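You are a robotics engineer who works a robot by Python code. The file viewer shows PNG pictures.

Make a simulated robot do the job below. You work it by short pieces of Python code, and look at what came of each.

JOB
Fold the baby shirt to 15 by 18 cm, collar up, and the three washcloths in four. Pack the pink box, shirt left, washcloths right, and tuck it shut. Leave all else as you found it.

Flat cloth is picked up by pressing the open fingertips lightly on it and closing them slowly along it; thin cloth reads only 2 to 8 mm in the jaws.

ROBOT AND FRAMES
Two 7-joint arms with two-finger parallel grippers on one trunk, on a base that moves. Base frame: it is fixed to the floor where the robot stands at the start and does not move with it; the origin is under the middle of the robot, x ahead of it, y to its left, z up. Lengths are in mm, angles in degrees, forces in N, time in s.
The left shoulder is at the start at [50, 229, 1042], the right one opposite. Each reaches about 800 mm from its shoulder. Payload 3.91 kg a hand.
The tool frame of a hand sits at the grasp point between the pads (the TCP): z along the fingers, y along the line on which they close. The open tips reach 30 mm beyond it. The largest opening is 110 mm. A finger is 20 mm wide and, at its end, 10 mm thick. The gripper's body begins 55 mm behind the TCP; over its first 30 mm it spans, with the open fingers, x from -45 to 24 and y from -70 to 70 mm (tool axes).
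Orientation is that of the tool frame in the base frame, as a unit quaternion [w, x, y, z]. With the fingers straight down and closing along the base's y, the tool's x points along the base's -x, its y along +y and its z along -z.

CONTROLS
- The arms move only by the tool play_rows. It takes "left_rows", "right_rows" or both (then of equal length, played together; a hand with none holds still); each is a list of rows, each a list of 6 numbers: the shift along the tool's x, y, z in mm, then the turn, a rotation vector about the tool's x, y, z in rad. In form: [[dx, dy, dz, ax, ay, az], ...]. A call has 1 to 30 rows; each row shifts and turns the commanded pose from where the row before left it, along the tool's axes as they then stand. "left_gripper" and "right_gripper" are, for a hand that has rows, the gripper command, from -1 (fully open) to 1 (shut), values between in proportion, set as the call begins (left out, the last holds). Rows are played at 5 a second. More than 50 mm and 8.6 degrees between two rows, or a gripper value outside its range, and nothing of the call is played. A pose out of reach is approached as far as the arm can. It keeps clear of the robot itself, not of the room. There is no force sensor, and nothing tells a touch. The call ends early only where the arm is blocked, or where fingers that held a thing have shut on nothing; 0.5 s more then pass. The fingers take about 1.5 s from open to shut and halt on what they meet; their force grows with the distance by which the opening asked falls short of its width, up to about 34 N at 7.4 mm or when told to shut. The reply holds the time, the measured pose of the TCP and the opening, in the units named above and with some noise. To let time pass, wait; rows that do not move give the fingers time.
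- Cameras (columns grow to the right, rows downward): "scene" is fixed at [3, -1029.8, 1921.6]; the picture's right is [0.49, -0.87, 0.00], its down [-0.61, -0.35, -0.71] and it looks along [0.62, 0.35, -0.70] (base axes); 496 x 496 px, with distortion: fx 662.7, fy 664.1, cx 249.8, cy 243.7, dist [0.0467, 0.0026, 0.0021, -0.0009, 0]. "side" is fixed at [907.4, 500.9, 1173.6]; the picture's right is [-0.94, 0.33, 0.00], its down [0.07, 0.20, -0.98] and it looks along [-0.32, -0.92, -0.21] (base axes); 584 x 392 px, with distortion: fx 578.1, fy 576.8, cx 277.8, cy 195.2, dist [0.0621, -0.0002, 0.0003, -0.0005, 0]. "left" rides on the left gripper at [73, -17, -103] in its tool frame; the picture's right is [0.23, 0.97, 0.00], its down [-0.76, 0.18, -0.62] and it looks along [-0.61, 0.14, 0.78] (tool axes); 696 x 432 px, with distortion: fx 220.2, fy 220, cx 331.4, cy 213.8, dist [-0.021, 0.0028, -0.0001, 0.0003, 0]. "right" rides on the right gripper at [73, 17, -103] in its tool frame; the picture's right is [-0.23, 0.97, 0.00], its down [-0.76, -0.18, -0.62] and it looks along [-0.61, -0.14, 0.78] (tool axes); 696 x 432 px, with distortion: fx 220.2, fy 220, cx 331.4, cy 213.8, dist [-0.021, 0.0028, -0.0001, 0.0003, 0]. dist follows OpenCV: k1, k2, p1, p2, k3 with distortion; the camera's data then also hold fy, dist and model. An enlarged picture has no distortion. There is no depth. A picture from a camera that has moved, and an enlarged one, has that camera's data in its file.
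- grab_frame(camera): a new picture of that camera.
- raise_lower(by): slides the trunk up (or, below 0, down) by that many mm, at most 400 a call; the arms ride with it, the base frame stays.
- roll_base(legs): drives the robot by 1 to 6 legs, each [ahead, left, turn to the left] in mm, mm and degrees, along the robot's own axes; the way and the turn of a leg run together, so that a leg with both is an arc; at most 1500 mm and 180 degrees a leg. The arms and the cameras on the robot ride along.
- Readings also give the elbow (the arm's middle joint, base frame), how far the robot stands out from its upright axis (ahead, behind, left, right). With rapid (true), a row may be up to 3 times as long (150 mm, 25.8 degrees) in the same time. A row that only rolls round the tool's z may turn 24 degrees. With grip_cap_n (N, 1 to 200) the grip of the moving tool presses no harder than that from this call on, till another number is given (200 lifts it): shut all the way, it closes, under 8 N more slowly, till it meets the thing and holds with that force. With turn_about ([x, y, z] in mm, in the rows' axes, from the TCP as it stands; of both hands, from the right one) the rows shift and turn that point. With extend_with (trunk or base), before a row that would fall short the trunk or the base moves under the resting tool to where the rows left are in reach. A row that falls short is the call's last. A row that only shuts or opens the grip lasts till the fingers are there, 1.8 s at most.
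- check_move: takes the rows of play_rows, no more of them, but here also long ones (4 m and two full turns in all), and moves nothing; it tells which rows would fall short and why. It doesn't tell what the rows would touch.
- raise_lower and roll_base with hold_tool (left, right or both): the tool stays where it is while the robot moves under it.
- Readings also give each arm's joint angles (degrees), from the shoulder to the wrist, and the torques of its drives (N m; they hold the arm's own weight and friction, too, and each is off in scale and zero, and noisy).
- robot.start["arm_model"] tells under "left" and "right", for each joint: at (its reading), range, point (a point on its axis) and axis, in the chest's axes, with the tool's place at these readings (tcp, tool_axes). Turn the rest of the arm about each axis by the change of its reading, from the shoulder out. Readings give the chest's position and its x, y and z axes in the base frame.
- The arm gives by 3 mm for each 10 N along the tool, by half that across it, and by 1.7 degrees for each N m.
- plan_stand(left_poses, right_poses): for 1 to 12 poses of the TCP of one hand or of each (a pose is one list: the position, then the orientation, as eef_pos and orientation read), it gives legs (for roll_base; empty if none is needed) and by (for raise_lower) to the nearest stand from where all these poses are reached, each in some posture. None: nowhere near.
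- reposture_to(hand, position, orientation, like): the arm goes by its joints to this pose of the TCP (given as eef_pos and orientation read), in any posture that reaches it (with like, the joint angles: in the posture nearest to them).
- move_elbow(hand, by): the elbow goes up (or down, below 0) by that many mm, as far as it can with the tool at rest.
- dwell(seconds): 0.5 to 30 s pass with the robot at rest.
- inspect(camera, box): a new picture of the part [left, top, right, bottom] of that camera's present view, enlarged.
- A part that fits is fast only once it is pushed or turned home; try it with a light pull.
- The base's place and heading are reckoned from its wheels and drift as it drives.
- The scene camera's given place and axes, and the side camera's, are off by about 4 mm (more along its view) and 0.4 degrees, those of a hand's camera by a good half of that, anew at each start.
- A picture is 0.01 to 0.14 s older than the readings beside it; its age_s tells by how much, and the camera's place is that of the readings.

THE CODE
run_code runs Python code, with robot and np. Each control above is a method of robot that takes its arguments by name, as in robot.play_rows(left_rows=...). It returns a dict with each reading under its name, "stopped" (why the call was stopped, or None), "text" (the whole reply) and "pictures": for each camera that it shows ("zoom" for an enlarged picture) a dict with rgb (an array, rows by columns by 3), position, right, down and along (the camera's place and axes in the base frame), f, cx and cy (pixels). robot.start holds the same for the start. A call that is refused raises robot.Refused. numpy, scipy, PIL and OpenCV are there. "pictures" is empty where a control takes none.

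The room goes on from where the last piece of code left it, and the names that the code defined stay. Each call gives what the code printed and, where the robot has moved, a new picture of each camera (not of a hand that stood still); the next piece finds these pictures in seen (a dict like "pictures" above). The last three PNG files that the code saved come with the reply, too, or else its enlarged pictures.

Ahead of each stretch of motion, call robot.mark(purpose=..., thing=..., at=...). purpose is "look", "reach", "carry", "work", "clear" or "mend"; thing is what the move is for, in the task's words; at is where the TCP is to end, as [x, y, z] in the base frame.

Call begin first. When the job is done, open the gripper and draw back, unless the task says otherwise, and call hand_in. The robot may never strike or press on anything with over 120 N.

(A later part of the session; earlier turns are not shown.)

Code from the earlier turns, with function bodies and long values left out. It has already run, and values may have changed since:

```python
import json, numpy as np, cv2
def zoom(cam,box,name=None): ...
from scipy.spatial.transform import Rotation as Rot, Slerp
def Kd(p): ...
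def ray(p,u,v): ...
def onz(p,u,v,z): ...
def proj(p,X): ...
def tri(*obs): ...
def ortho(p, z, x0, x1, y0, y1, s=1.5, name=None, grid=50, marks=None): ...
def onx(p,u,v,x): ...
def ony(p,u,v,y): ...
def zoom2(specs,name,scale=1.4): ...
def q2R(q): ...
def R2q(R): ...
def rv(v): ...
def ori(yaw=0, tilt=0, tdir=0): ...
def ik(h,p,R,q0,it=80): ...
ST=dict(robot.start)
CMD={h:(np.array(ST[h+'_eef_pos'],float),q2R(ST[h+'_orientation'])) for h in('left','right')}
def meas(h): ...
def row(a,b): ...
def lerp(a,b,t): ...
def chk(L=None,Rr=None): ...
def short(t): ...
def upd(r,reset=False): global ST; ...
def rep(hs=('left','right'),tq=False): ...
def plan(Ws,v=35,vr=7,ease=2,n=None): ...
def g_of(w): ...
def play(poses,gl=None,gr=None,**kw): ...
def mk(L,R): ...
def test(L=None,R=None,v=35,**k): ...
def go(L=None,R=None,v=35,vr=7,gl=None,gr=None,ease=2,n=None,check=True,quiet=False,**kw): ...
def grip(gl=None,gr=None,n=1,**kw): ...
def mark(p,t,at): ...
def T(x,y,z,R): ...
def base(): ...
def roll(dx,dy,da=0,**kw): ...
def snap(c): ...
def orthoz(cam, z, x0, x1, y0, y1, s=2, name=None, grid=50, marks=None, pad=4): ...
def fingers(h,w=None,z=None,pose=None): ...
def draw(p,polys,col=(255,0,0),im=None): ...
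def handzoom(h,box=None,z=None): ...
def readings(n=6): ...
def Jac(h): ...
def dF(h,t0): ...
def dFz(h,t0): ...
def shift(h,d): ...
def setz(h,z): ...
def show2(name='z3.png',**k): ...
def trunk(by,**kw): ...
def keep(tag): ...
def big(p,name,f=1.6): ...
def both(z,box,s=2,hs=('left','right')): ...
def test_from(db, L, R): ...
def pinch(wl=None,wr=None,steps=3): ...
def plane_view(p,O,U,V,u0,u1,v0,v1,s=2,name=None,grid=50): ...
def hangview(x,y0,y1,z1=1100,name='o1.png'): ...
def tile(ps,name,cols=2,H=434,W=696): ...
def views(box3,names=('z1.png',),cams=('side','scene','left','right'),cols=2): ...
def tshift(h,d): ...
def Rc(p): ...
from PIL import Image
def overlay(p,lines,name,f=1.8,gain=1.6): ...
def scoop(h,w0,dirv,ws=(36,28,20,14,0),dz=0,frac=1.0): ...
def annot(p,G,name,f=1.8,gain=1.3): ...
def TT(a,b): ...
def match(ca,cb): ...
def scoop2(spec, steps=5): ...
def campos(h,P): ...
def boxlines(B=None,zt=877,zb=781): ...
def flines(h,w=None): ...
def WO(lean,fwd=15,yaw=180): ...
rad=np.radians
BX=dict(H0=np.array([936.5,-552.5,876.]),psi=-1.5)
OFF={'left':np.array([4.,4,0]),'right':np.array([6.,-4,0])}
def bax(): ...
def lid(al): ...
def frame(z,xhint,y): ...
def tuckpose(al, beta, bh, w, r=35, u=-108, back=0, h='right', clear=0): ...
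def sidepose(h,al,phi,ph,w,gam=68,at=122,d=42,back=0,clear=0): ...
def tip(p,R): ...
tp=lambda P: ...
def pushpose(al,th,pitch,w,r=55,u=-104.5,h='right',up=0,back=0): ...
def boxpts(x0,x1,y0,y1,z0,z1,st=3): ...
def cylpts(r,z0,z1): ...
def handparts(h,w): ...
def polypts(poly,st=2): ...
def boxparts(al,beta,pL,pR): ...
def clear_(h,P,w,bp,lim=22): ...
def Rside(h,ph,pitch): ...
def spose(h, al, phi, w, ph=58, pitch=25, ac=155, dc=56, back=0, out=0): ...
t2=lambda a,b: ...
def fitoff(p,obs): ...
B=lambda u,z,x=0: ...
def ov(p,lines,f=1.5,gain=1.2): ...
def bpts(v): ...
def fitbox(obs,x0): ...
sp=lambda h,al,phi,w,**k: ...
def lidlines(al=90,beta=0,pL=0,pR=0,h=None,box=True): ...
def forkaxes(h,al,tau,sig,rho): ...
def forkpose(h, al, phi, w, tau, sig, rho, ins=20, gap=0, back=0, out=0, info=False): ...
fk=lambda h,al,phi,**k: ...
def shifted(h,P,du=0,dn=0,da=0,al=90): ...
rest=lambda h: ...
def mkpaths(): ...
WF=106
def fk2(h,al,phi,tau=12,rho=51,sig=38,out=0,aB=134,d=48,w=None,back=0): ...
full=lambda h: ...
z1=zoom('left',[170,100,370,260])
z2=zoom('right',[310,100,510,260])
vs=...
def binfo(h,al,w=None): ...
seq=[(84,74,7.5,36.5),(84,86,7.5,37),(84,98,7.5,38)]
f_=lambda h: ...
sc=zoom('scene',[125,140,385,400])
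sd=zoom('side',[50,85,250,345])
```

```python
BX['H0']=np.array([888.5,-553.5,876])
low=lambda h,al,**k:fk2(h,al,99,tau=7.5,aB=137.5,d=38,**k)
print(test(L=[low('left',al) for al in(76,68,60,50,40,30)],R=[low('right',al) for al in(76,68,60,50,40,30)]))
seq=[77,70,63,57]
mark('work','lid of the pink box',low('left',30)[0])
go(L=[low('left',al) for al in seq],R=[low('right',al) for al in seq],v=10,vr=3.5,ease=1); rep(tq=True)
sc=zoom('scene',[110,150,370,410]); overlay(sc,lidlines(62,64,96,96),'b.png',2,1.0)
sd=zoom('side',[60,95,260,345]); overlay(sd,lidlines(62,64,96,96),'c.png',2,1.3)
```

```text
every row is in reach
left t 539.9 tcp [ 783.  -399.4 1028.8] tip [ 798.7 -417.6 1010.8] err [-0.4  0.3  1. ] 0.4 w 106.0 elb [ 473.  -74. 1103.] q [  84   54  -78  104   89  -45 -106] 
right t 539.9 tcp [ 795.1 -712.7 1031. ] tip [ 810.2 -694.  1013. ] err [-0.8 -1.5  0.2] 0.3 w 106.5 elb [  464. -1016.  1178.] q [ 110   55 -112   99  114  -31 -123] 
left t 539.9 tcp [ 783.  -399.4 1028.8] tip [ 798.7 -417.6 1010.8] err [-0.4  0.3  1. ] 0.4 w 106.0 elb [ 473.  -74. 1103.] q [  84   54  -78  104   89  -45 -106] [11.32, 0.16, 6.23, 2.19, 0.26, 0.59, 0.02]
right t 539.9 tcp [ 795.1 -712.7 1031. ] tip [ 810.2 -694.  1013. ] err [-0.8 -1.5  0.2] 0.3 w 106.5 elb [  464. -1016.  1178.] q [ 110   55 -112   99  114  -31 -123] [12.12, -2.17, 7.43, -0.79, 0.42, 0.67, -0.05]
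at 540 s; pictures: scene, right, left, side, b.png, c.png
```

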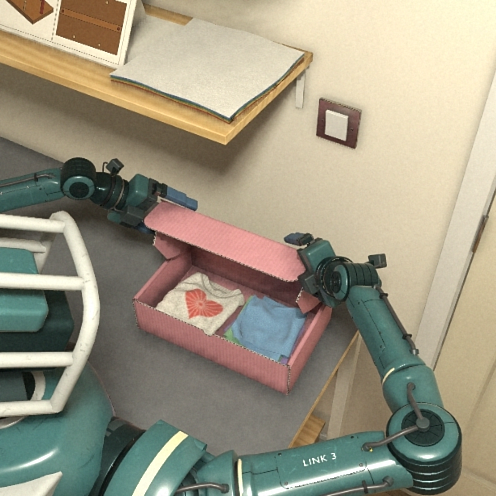

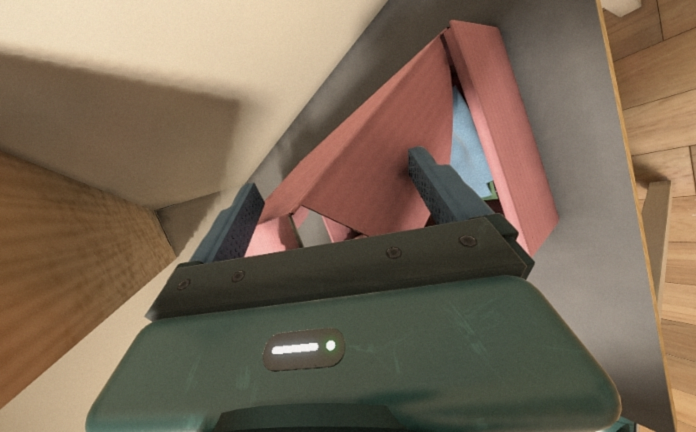

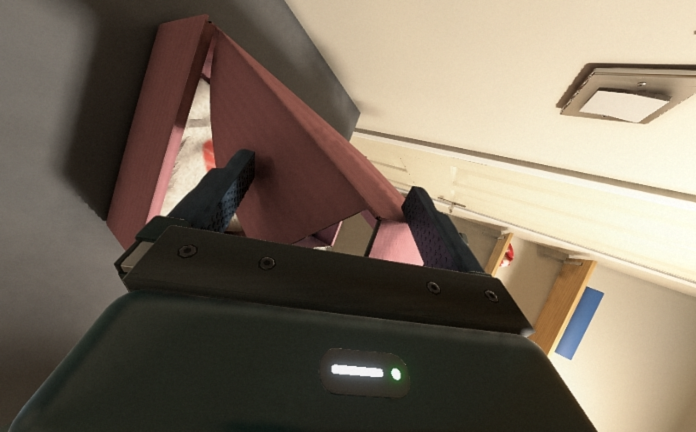

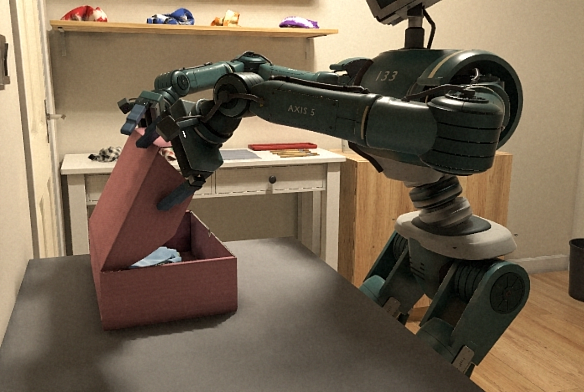

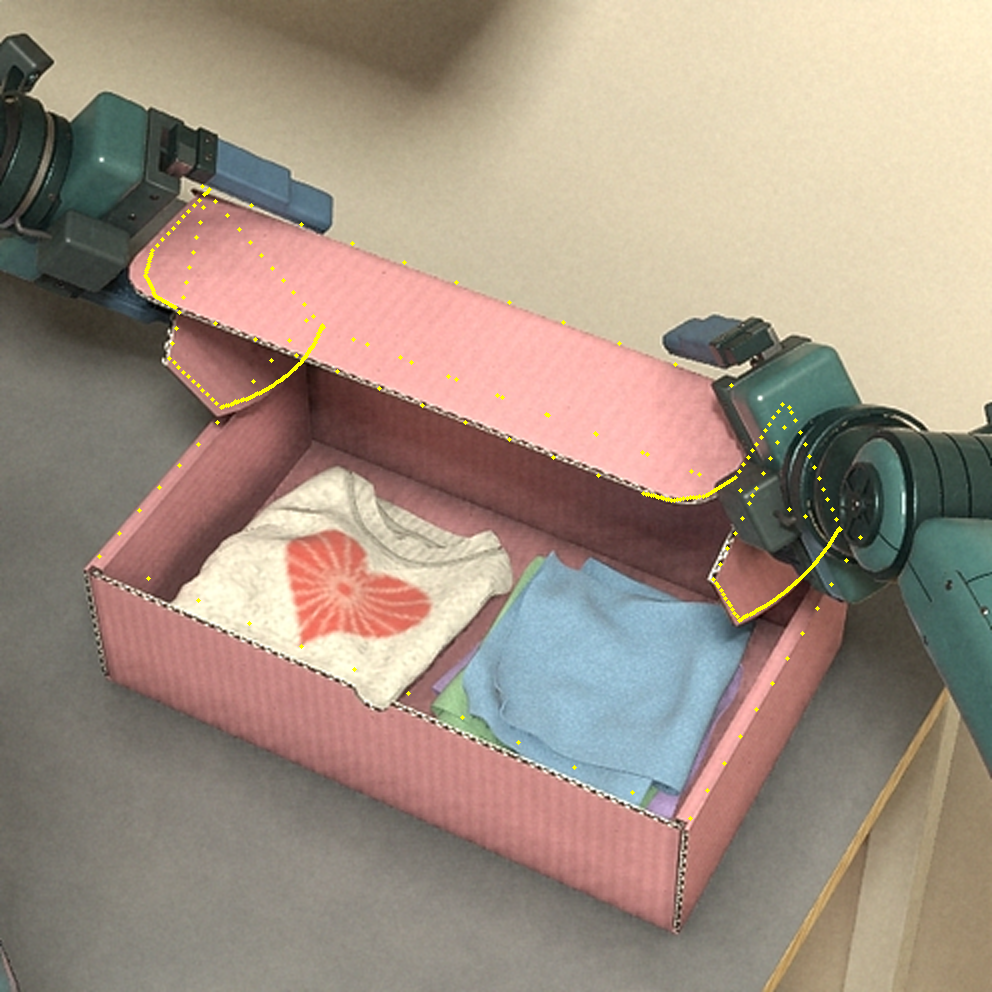

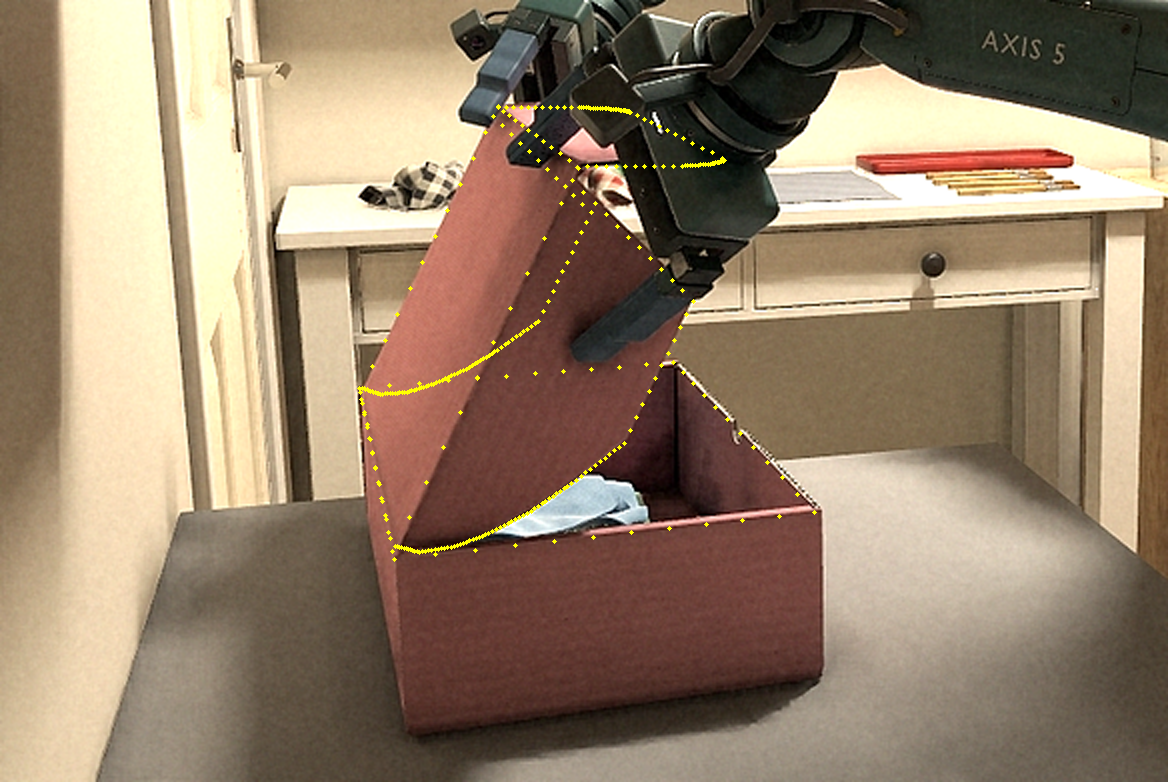

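```python
BX['H0']=np.array([886.5,-553.5,876])
print(clear_('left',low('left',26),WF,boxparts(32,64,96,96),lim=25),clear_('right',low('right',26),WF,boxparts(32,64,96,96),lim=25))
seq=[49,41,33,26]
go(L=[low('left',al) for al in seq],R=[low('right',al) for al in seq],v=11,vr=4,ease=1); rep(tq=True)
sc=zoom('scene',[100,170,360,430]); overlay(sc,lidlines(32,64,96,96),'b.png',2,1.0)
sd=zoom('side',[70,130,280,345]); overlay(sd,lidlines(32,64,96,96),'c.png',2,1.3)
```

```text
{'f+/lid': -1.2, 'f+/tuck': -1.0, 'f-/walls': 17.9, 'f-/sL': -0.5, 'body/tuck': 8.3, 'xmax': 758} {'f+/walls': 17.9, 'f+/sR': -0.5, 'f-/lid': -1.2, 'f-/tuck': -1.0, 'body/tuck': 8.3, 'xmax': 764}
left t 542.6 tcp [ 715.5 -400.4  952.4] tip [ 738.2 -418.5  944.9] err [-0.6  0.4  0.8] 0.1 w 106.0 elb [ 392.  -45. 1020.] q [ 46  64 -65 124  12 -22 -72] 
right t 542.6 tcp [ 727.9 -714.5  955.3] tip [ 750.1 -695.8  947.6] err [-0.8 -2.2  0.7] 0.4 w 106.6 elb [  392. -1055.  1056.] q [ 58  69 -77 121   9 -13 -64] 
left t 542.6 tcp [ 715.5 -400.4  952.4] tip [ 738.2 -418.5  944.9] err [-0.6  0.4  0.8] 0.1 w 106.0 elb [ 392.  -45. 1020.] q [ 46  64 -65 124  12 -22 -72] [8.27, 4.31, 5.49, 3.61, -0.35, 0.65, 0.06]
right t 542.6 tcp [ 727.9 -714.5  955.3] tip [ 750.1 -695.8  947.6] err [-0.8 -2.2  0.7] 0.4 w 106.6 elb [  392. -1055.  1056.] q [ 58  69 -77 121   9 -13 -64] [10.04, 1.66, 5.69, 3.06, -0.09, 0.77, -0.06]
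at 543 s; pictures: scene, right, left, side, b.png, c.png
```

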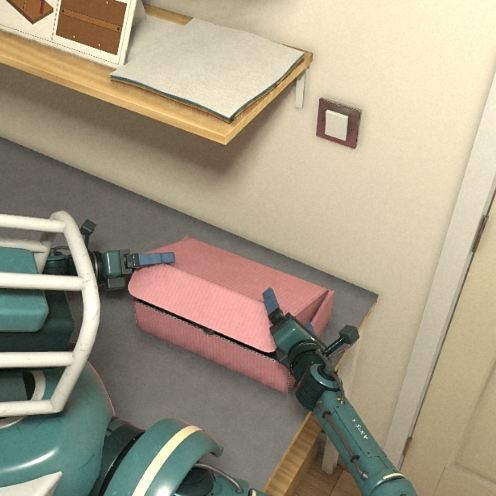

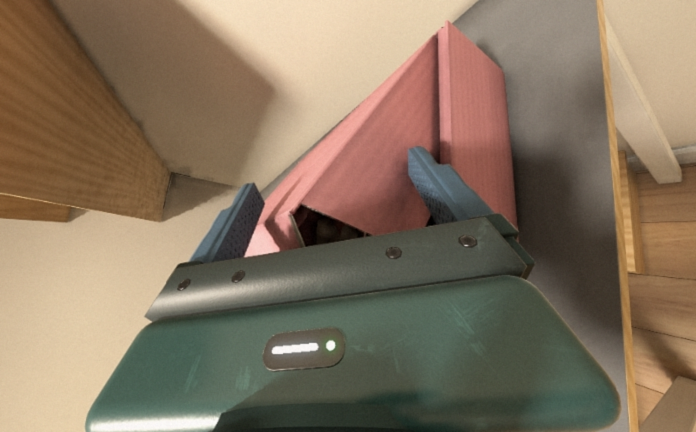

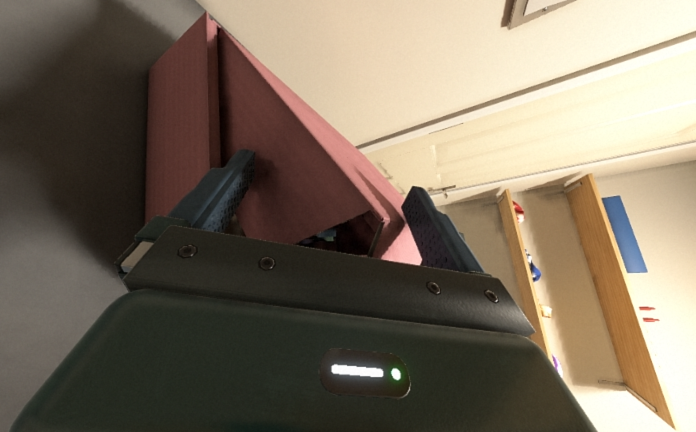

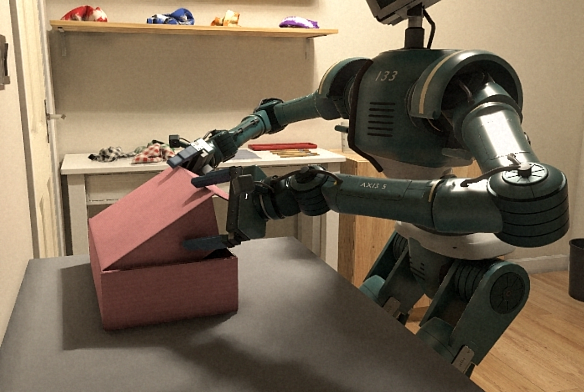

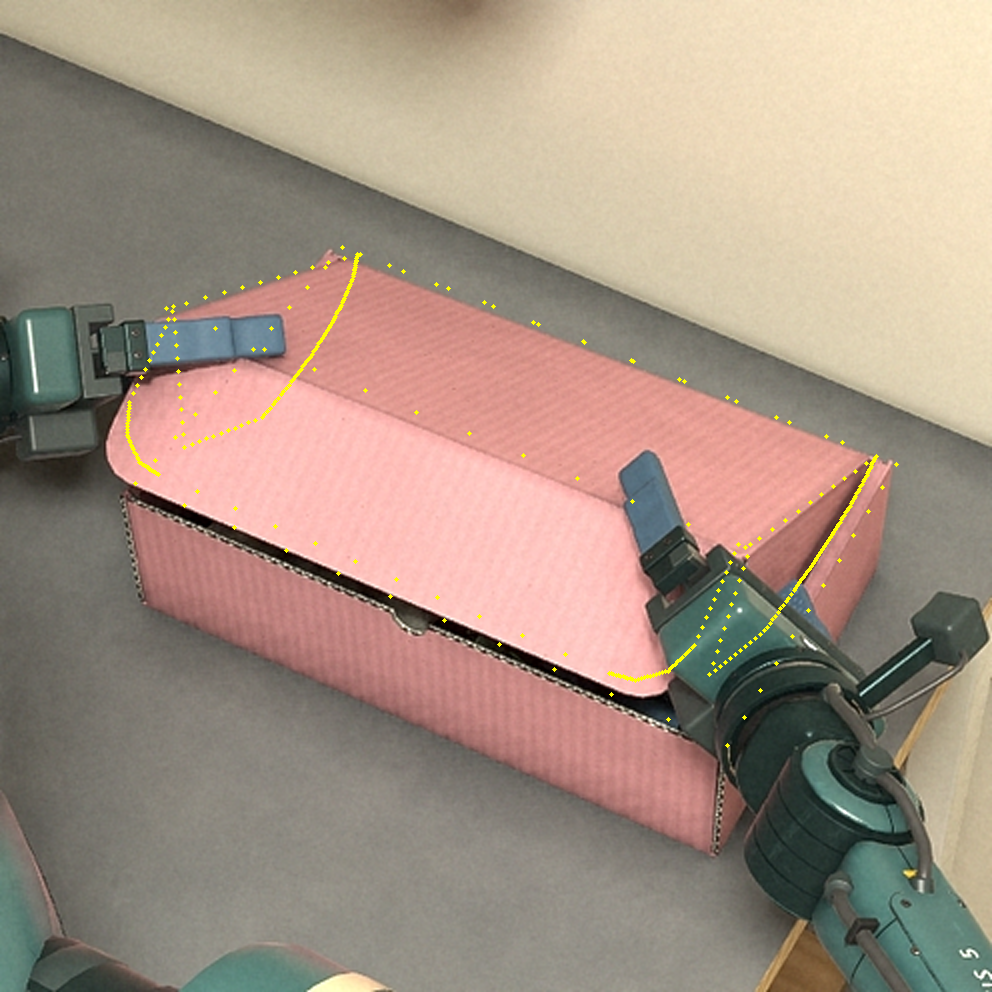

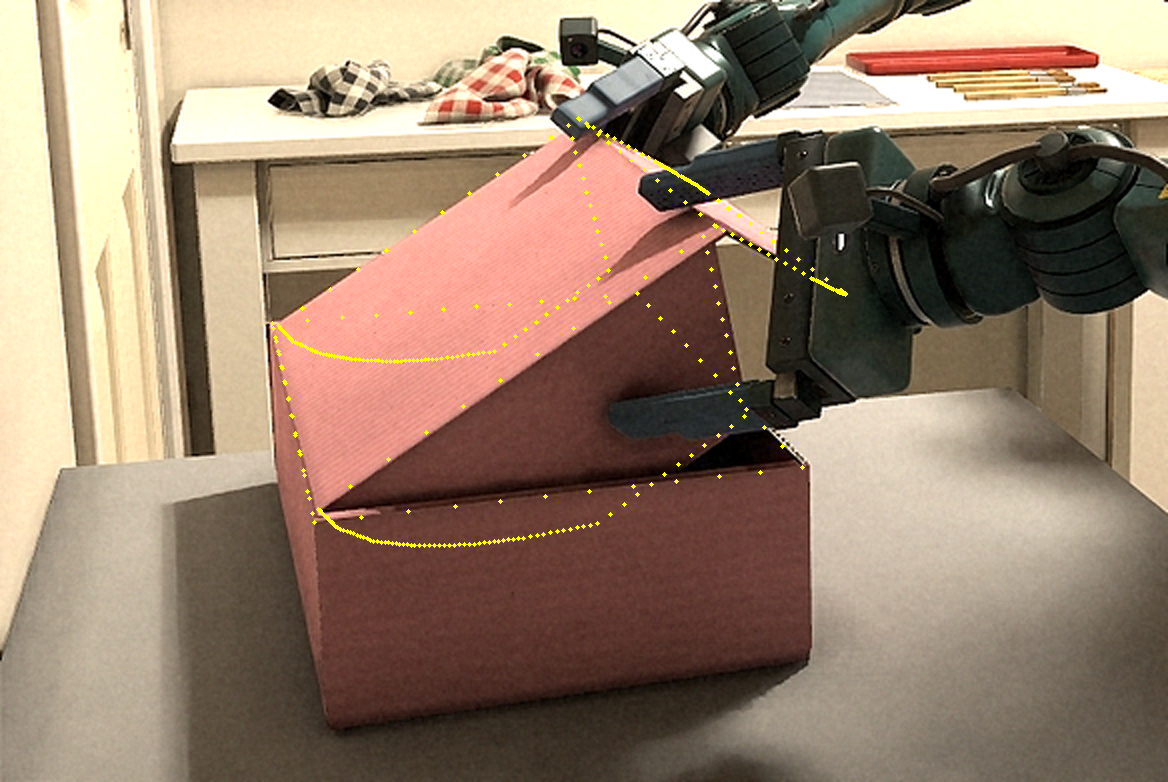

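```python
sc=zoom('scene',[100,170,360,430]); sd=zoom('side',[70,130,280,345])
vs=fitbox([(sc,2,{'FL':(120,494),'BL':(330,251),'BR':(893,464),'FLb':(143,605),'FRb':(715,856)}),
           (sd,2,{'BL':(316,518),'FL':(809,465),'KL':(727,231),'FLb':(811,660),'BLb':(330,727)})],[884,-555,1,31,64,95,95])
BX['H0']=np.array([884.,-553.5,876]); BX['psi']=1.0
LL=207.
def Rstr(t):
    ex,ey,ez=bax(); z=np.sin(rad(t))*ex-np.cos(rad(t))*ez; g=np.cos(rad(t))*ex+np.sin(rad(t))*ez
    return frame(z,-ey,g),g
def str1(al,s1,t,w,u=4,up=0):
    # far finger's pad tip edge on the lid, s1 behind the crease
    ex,ey,ez=bax(); a,n=lid(al); R_,g=Rstr(t)
    return T(*(BX['H0']+OFF['right']+u*ey+(LL-s1)*a+1.5*n+up*ez-w/2*g),R_)
def strsolve(al,beta,r,w):
    a,n=lid(al); ex,ey,ez=bax(); t=np.cos(rad(beta))*a-np.sin(rad(beta))*n; gn=np.cos(rad(beta))*n+np.sin(rad(beta))*a
    F2=r*t+1.5*gn
    ss=np.arange(0,110,.1); V=-ss[:,None]*a+1.5*n-F2; i=np.argmin(abs(np.linalg.norm(V,axis=1)-w))
    return round(ss[i],1),round(np.degrees(np.arctan2(V[i]@ez,V[i]@ex)),1)
for al,b,r_ in((28,64,54),(28,80,50),(27,95,47),(26,109,45),(22,109,45),(17,109,45)): print(al,b,strsolve(al,b,r_,70))
cR=CMD['right']; cL=CMD['left']
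Ro=shifted('right',cR,10,al=31); Lo=shifted('left',cL,10,al=31)
a,n=lid(31)
Rb=(Ro[0]-55*Ro[1][:,2]+6*n,Ro[1])
Rpre=str1(31,26,14,70,up=22)
sl=Slerp([0,1],Rot.from_matrix([cR[1],Rpre[1]]))
Rv=T(690,-700,1025,sl(0.5).as_matrix()); Rv2=T(695,-600,1015,sl(0.85).as_matrix())
print(tp(Rb),tp(Rpre))
po=plan(mk([Lo]*5,[Ro,Rb,Rv,Rv2,Rpre]),v=30,vr=7.5); bp=boxparts(31,64,90,90)
print([clear_('right',P,106,bp,lim=16) for P in po['right']])
print(test(L=[Lo]*5,R=[Ro,Rb,Rv,Rv2,Rpre]))
```

```text
Hx,Hy,psi,al,beta,pL,pR [ 883.2 -552.     1.1   31.5   64.    95.    95. ] rms 2.32
28 64 (np.float64(24.6), np.float64(16.9))
28 80 (np.float64(38.3), np.float64(18.2))
27 95 (np.float64(53.1), np.float64(16.8))
26 109 (np.float64(67.2), np.float64(13.5))
22 109 (np.float64(67.2), np.float64(17.5))
17 109 (np.float64(67.2), np.float64(22.5))
[ 713.5  -737.93  966.04] [ 705.12 -555.29  983.04]
[{'f+/sR': 6.0, 'f-/lid': 1.6, 'f-/tuck': 1.3, 'xmax': 764}, {'f-/lid': 3.0, 'f-/tuck': 2.5, 'xmax': 750}, {'xmax': 727}, {'xmax': 714}, {'xmax': 702}, {'xmax': 702}, {'xmax': 706}, {'xmax': 711}, {'xmax': 715}, {'xmax': 720}, {'xmax': 726}, {'xmax': 732}, {'xmax': 737}, {'xmax': 743}, {'xmax': 748}, {'xmax': 754}, {'xmax': 757}]
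every row is in reach
at 543 s; pictures: scene, side, 1297_zoom.png, 1298_zoom.png
```

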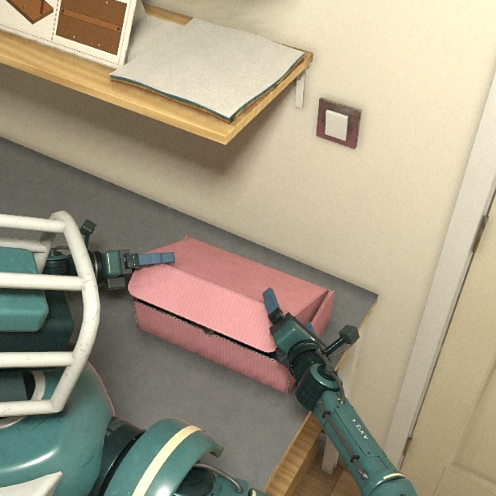

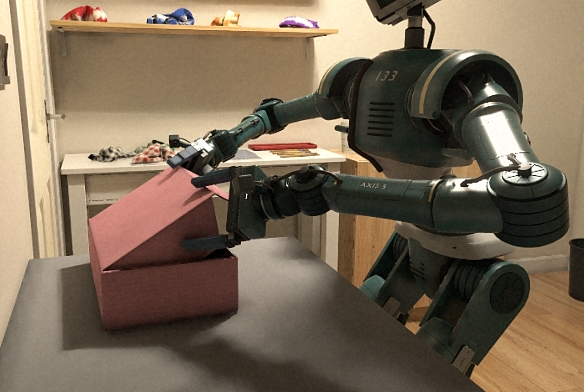

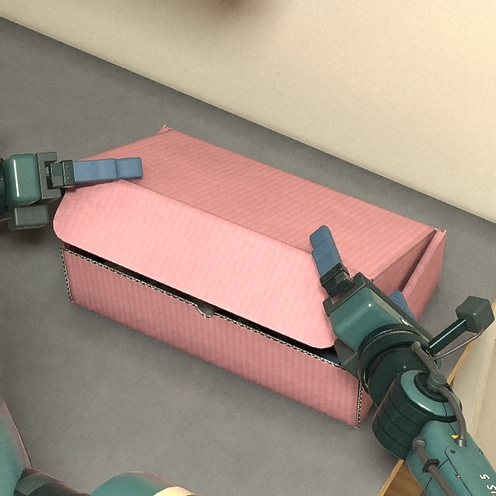

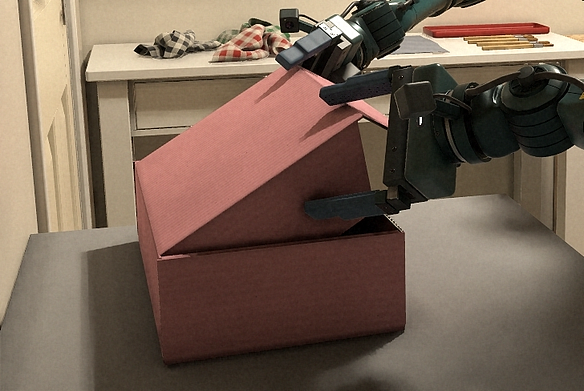

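```python
mark('clear','side flaps of the pink box',Rb[0])
go(L=[Lo,Lo],R=[Ro,Rb],v=[5,20],ease=1)
sd=zoom('side',[70,130,280,345]); overlay(sd,lidlines(31.5,64,89,89),'c.png',2,1.3)
sc=zoom('scene',[100,170,360,430]); overlay(sc,lidlines(31.5,64,89,89),'b.png',2,1.0)
```

```text
left t 544.3 tcp [ 715.5 -391.4  952.2] tip [ 738.2 -409.6  944.7] err [-0.4 -0.6  0.6] 0.3 w 105.9 elb [ 387.  -41. 1024.] q [ 46  65 -65 124  12 -20 -72] 
right t 544.3 tcp [ 690.6 -757.7  973.4] tip [ 712.7 -738.9  965.8] err [-0.8 -0.9 -0.1] 0.2 w 106.4 elb [  336. -1077.  1089.] q [ 55  82 -74 127   9  -7 -62]
at 544 s; pictures: scene, right, left, side, c.png, b.png
```

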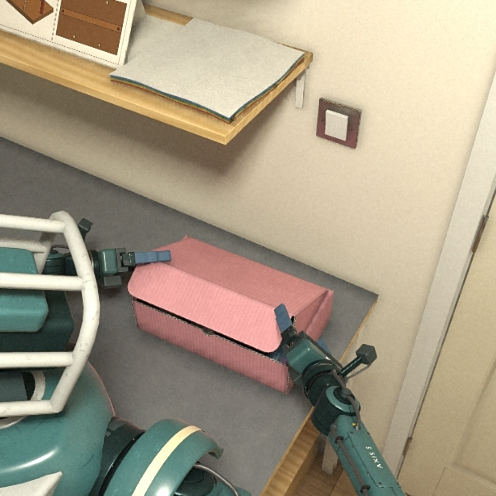

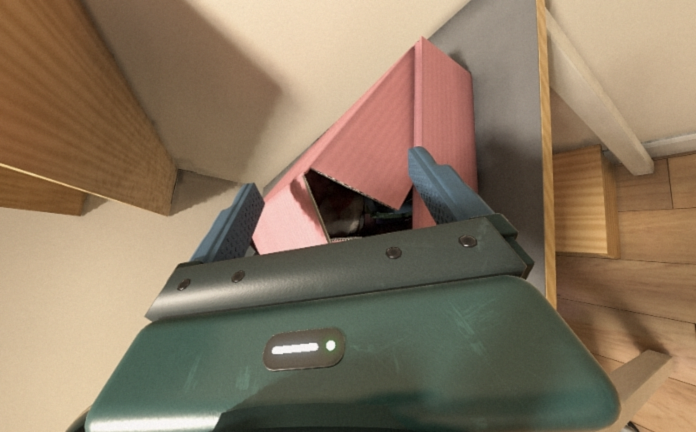

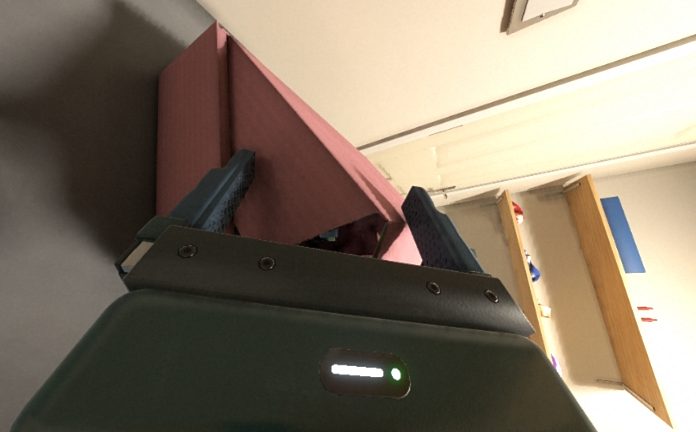

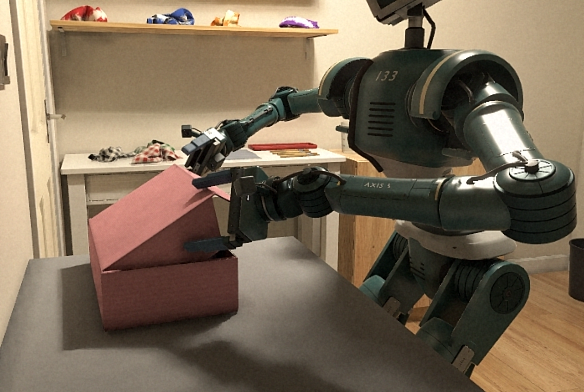

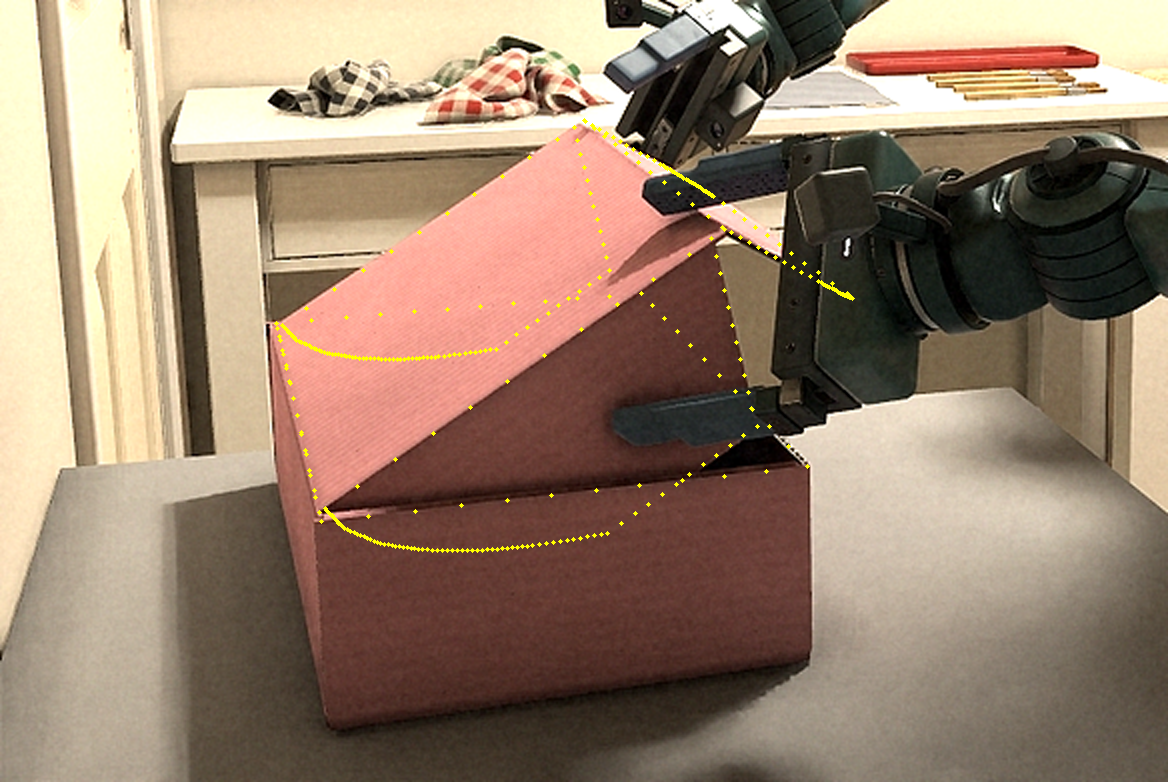

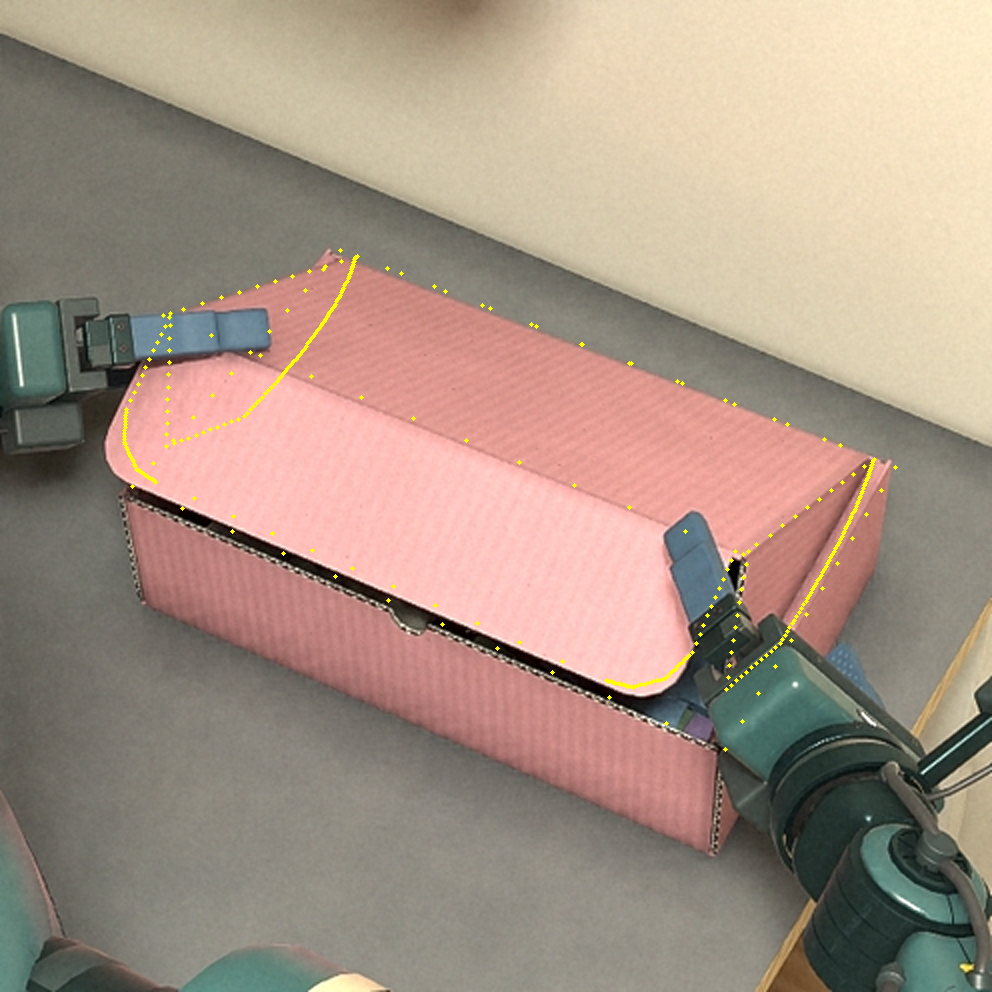

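```python
Rpre=str1(31.5,26,15,70,up=16)
sl=Slerp([0,1],Rot.from_matrix([CMD['right'][1],Rpre[1]]))
Rv=T(700,-690,1020,sl(0.45).as_matrix()); Rv2=T(700,-595,1008,sl(0.87).as_matrix())
po=plan(mk(None,[Rv,Rv2,Rpre]),v=30,vr=7.5); bp=boxparts(31.5,64,90,90)
print(clear_('right',CMD['right'],70,bp,lim=20),[clear_('right',P,70,bp,lim=16) for P in po['right']])
mark('reach','tuck flap of the pink box',str1(28,25,17,70)[0])
go(R=[Rv,Rv2,Rpre],v=30,vr=7.5,gr=70)
pr_=snap('right'); overlay(pr_,lidlines(31.5,64,89,89,h='right')+flines('right'),'a.png',2,1.0)
sd=zoom('side',[140,110,290,260]); overlay(sd,lidlines(31.5,64,89,89)+flines('right'),'c.png',2,1.3)
```

```text
{'f-/lid': 15.0, 'f-/tuck': 10.8, 'xmax': 722} [{'xmax': 718}, {'xmax': 712}, {'xmax': 704}, {'f+/tuck': 10.1, 'xmax': 707}, {'f+/tuck': 11.1, 'xmax': 710}, {'xmax': 713}, {'xmax': 716}, {'xmax': 720}, {'xmax': 723}, {'xmax': 727}, {'xmax': 729}, {'xmax': 732}, {'xmax': 735}, {'xmax': 738}, {'f+/tuck': 8.6, 'f-/lid': 13.7, 'xmax': 740}]
right t 547.7 tcp [ 697.2 -556.4 1006.7] tip [ 704.9 -556.2  977.7] err [-1.1 -1.  -0.1] 0.3 w 70.4 elb [ 581. -844. 1131.] q [ 92  17 -79  97  78 -98 -13]
at 548 s; pictures: scene, right, side, a.png, c.png
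```

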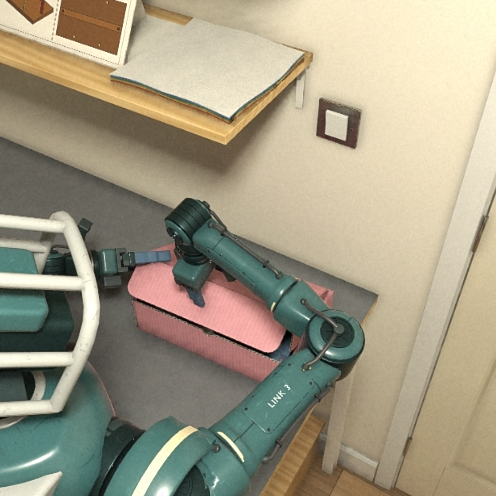

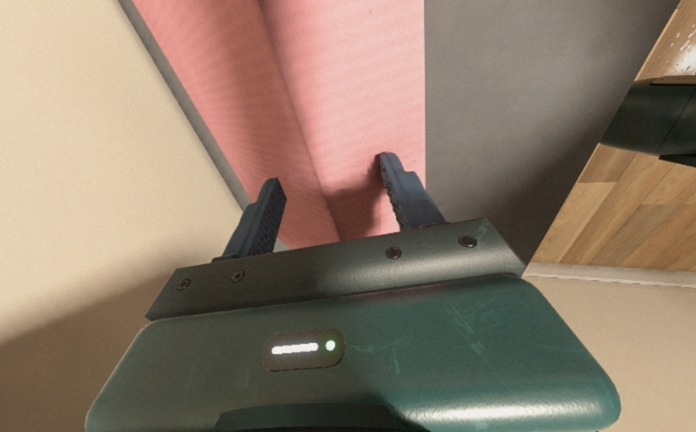

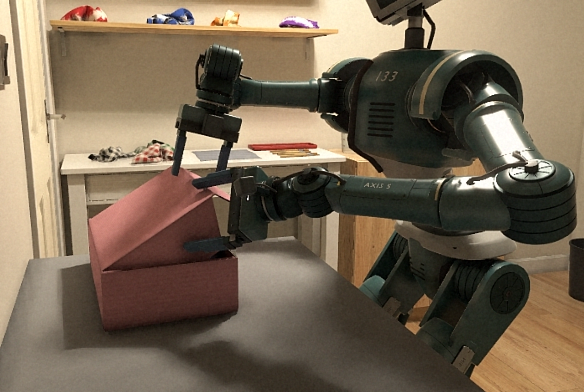

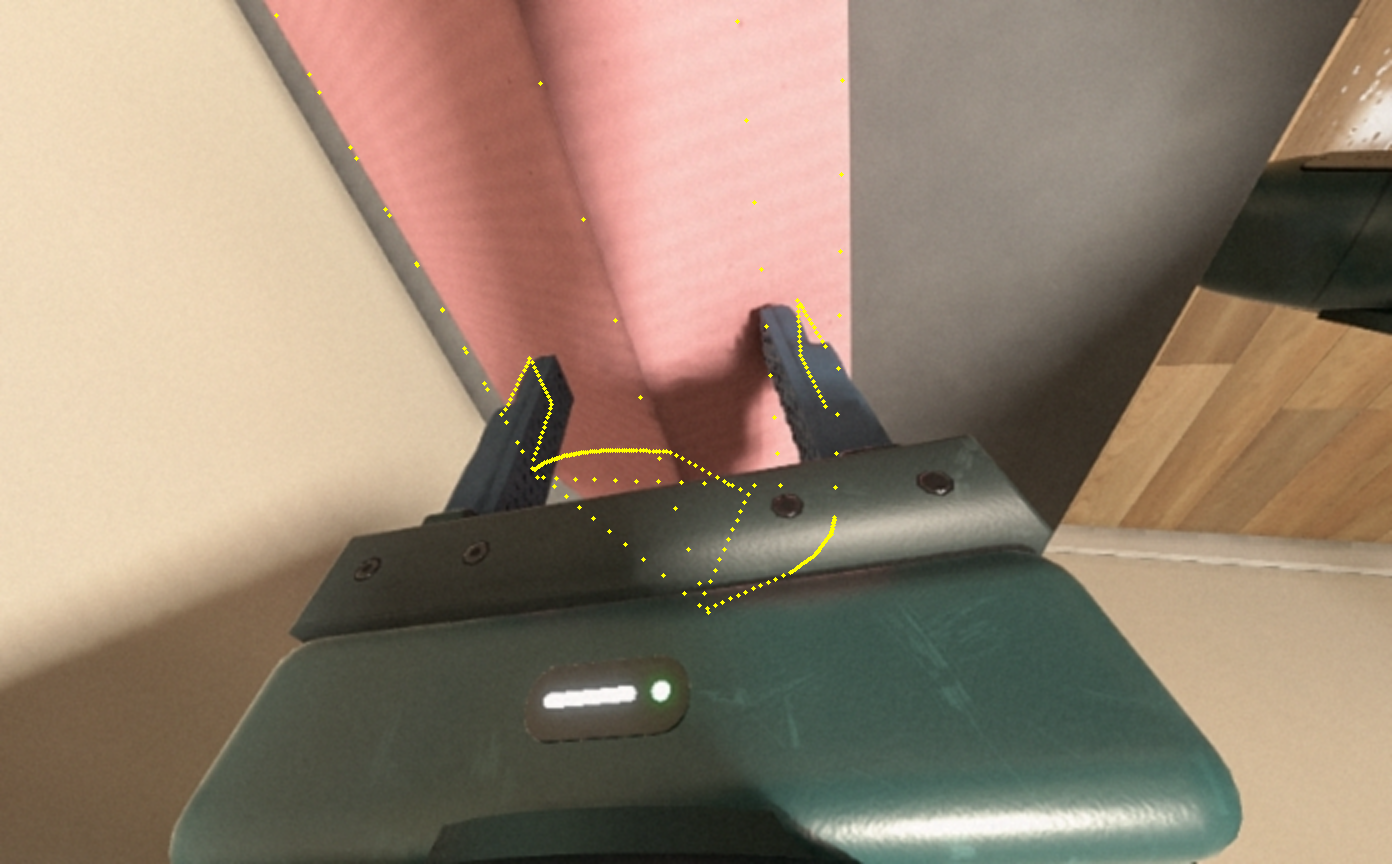

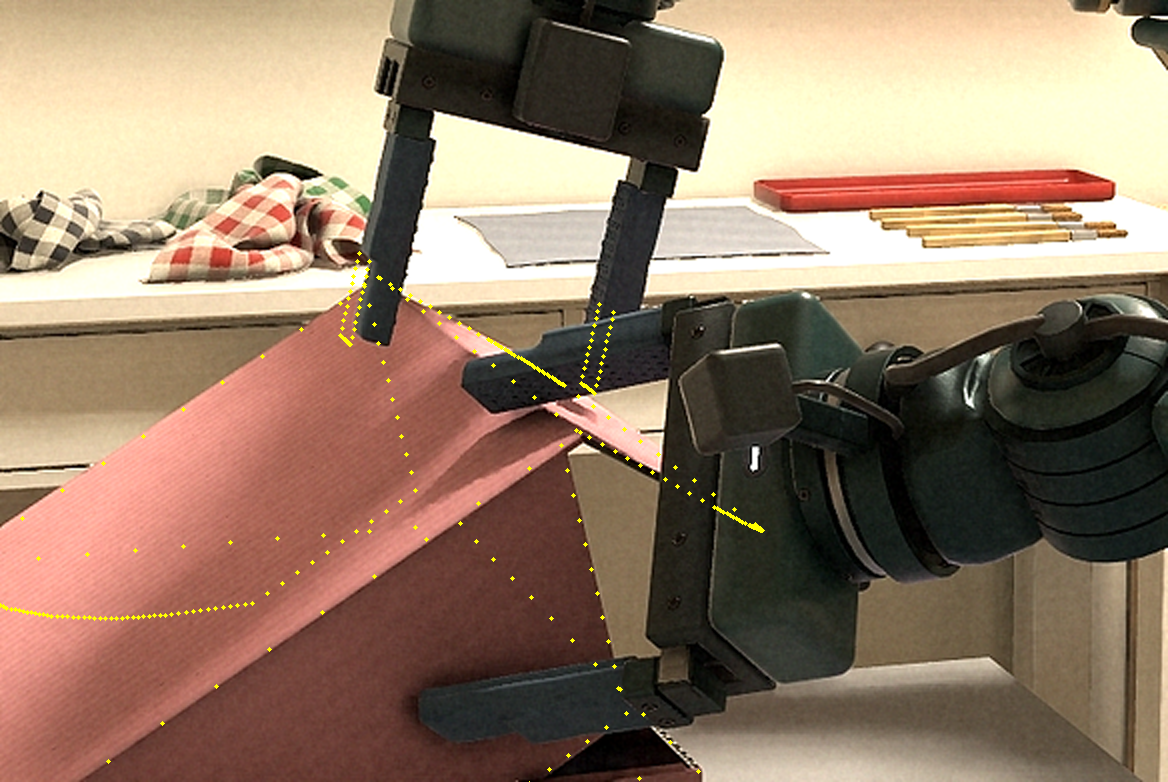

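```python
OFF['right']=np.array([6.5,-2.5,0])
print(WO(25,15)[:,2],WO(-25,15)[:,2],meas('left')[1].T)
cL=CMD['left']; a,n=lid(31)
Lb=(cL[0]-55*cL[1][:,2]+5*n,cL[1])
for lean,fw in((25,15),(28,18),(22,20)):
    Rb_=WO(lean,fw)
    if Rb_[1,2]>0: Rb_=WO(-lean,fw)
    sl=Slerp([0,1],Rot.from_matrix([cL[1],Rb_]))
    xb=884+1.5+2+10/np.cos(rad(fw))+24*np.tan(rad(fw))+2
    pathL=[Lb,T(775,-400,1005,sl(0.45).as_matrix()),T(885,-510,925,sl(0.92).as_matrix()),T(xb+3,-538,880,Rb_),T(xb,-545,854,Rb_)]
    bp=boxparts(29,64,89,89); bp['back']=BX['H0']+boxpts(-1.5,0,-179,179,-93,1)@np.array(bax())
    print(lean,fw,round(xb),clear_('left',pathL[-1],10,bp,lim=25),test(L=pathL)[:120])
```

```text
[ 0.26 -0.41 -0.88] [ 0.26  0.41 -0.88] [[ 0.61  0.51  0.61]
 [-0.24 -0.61  0.75]
 [ 0.76 -0.6  -0.25]]
25 15 906 {'f+/lid': 3.9, 'f+/back': 3.4, 'f-/lid': 1.6, 'f-/back': 1.3, 'body/lid': 8.9, 'xmax': 970} every row is in reach
28 18 908 {'f+/lid': 3.9, 'f+/back': 3.7, 'f-/lid': 0.9, 'f-/back': 0.4, 'body/lid': 2.1, 'body/back': 23.0, 'xmax': 964} every row is in reach
22 20 909 {'f+/lid': 4.2, 'f+/back': 3.9, 'f-/lid': 1.8, 'f-/back': 1.1, 'body/lid': 7.4, 'xmax': 960} every row is in reach
at 548 s; pictures: scene, side
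```

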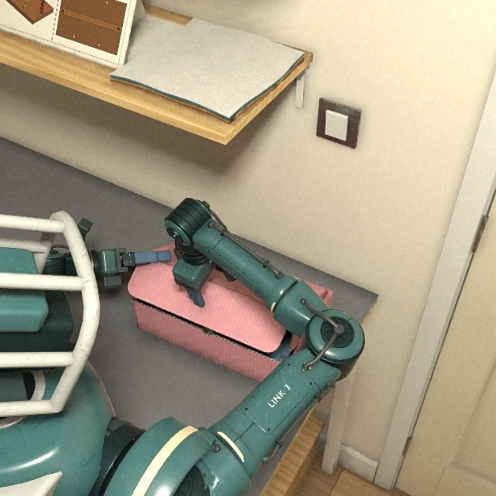

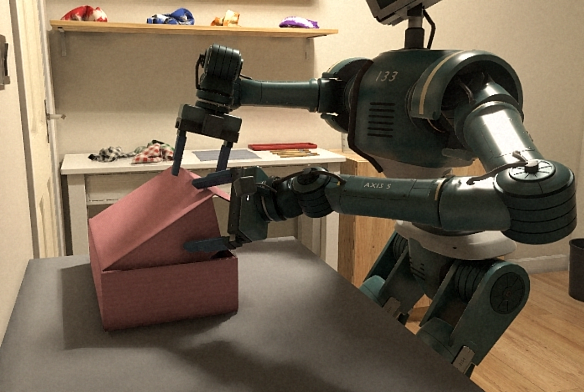

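```python
def Rbr(lean,f):
    ex,ey,ez=bax(); x=np.cos(rad(f))*ex+np.sin(rad(f))*ez
    z=np.cos(rad(lean))*(np.sin(rad(f))*ex-np.cos(rad(f))*ez)-np.sin(rad(lean))*ey
    return np.column_stack([x,np.cross(z,x),z])
Rb_=Rbr(22,12); sl=Slerp([0,1],Rot.from_matrix([cL[1],Rb_]))
xb=884+1.5+2+10/np.cos(rad(12))+24*np.tan(rad(12))+4
pathL=[T(770,-395,1005,sl(0.45).as_matrix()),T(885,-510,928,sl(0.92).as_matrix()),T(xb+2,-548,880,Rb_),T(xb,-559,851,Rb_)]
print(round(xb,1),clear_('left',pathL[-1],30,bp,lim=25),test(L=[Lb]+pathL)[:150])
R1=str1(29,25,15,70)
print(clear_('right',R1,70,boxparts(29,64,89,89)))
mark('work','lid of the pink box',R1[0])
go(L=[cL,Lb],R=[R1,R1],v=[8,22],ease=1)
sd=zoom('side',[140,110,290,260]); overlay(sd,lidlines(29,64,89,89)+flines('right'),'c.png',2,1.3)
```

```text
906.8 {'f+/lid': 4.4, 'f+/back': 4.2, 'f-/lid': 4.4, 'f-/back': 4.2, 'body/lid': 16.3, 'xmax': 982} every row is in reach
{'f+/tuck': -0.3, 'f-/lid': 1.0, 'f-/tuck': 19.0, 'xmax': 735}
left t 549.6 tcp [ 676.1 -357.6  970. ] tip [ 698.8 -375.7  962.5] err [-0.8 -0.   0.3] 0.1 w 105.6 elb [ 339.  -17. 1060.] q [ 40  77 -60 132   9 -16 -66] 
right t 549.6 tcp [ 689.4 -556.8  985.9] tip [ 697.2 -556.5  956.9] err [-1.  -1.3  0.4] 0.4 w 70.5 elb [ 580. -849. 1120.] q [ 89  18 -80 100  76 -97 -11]
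at 550 s; pictures: scene, right, left, side, c.png
```

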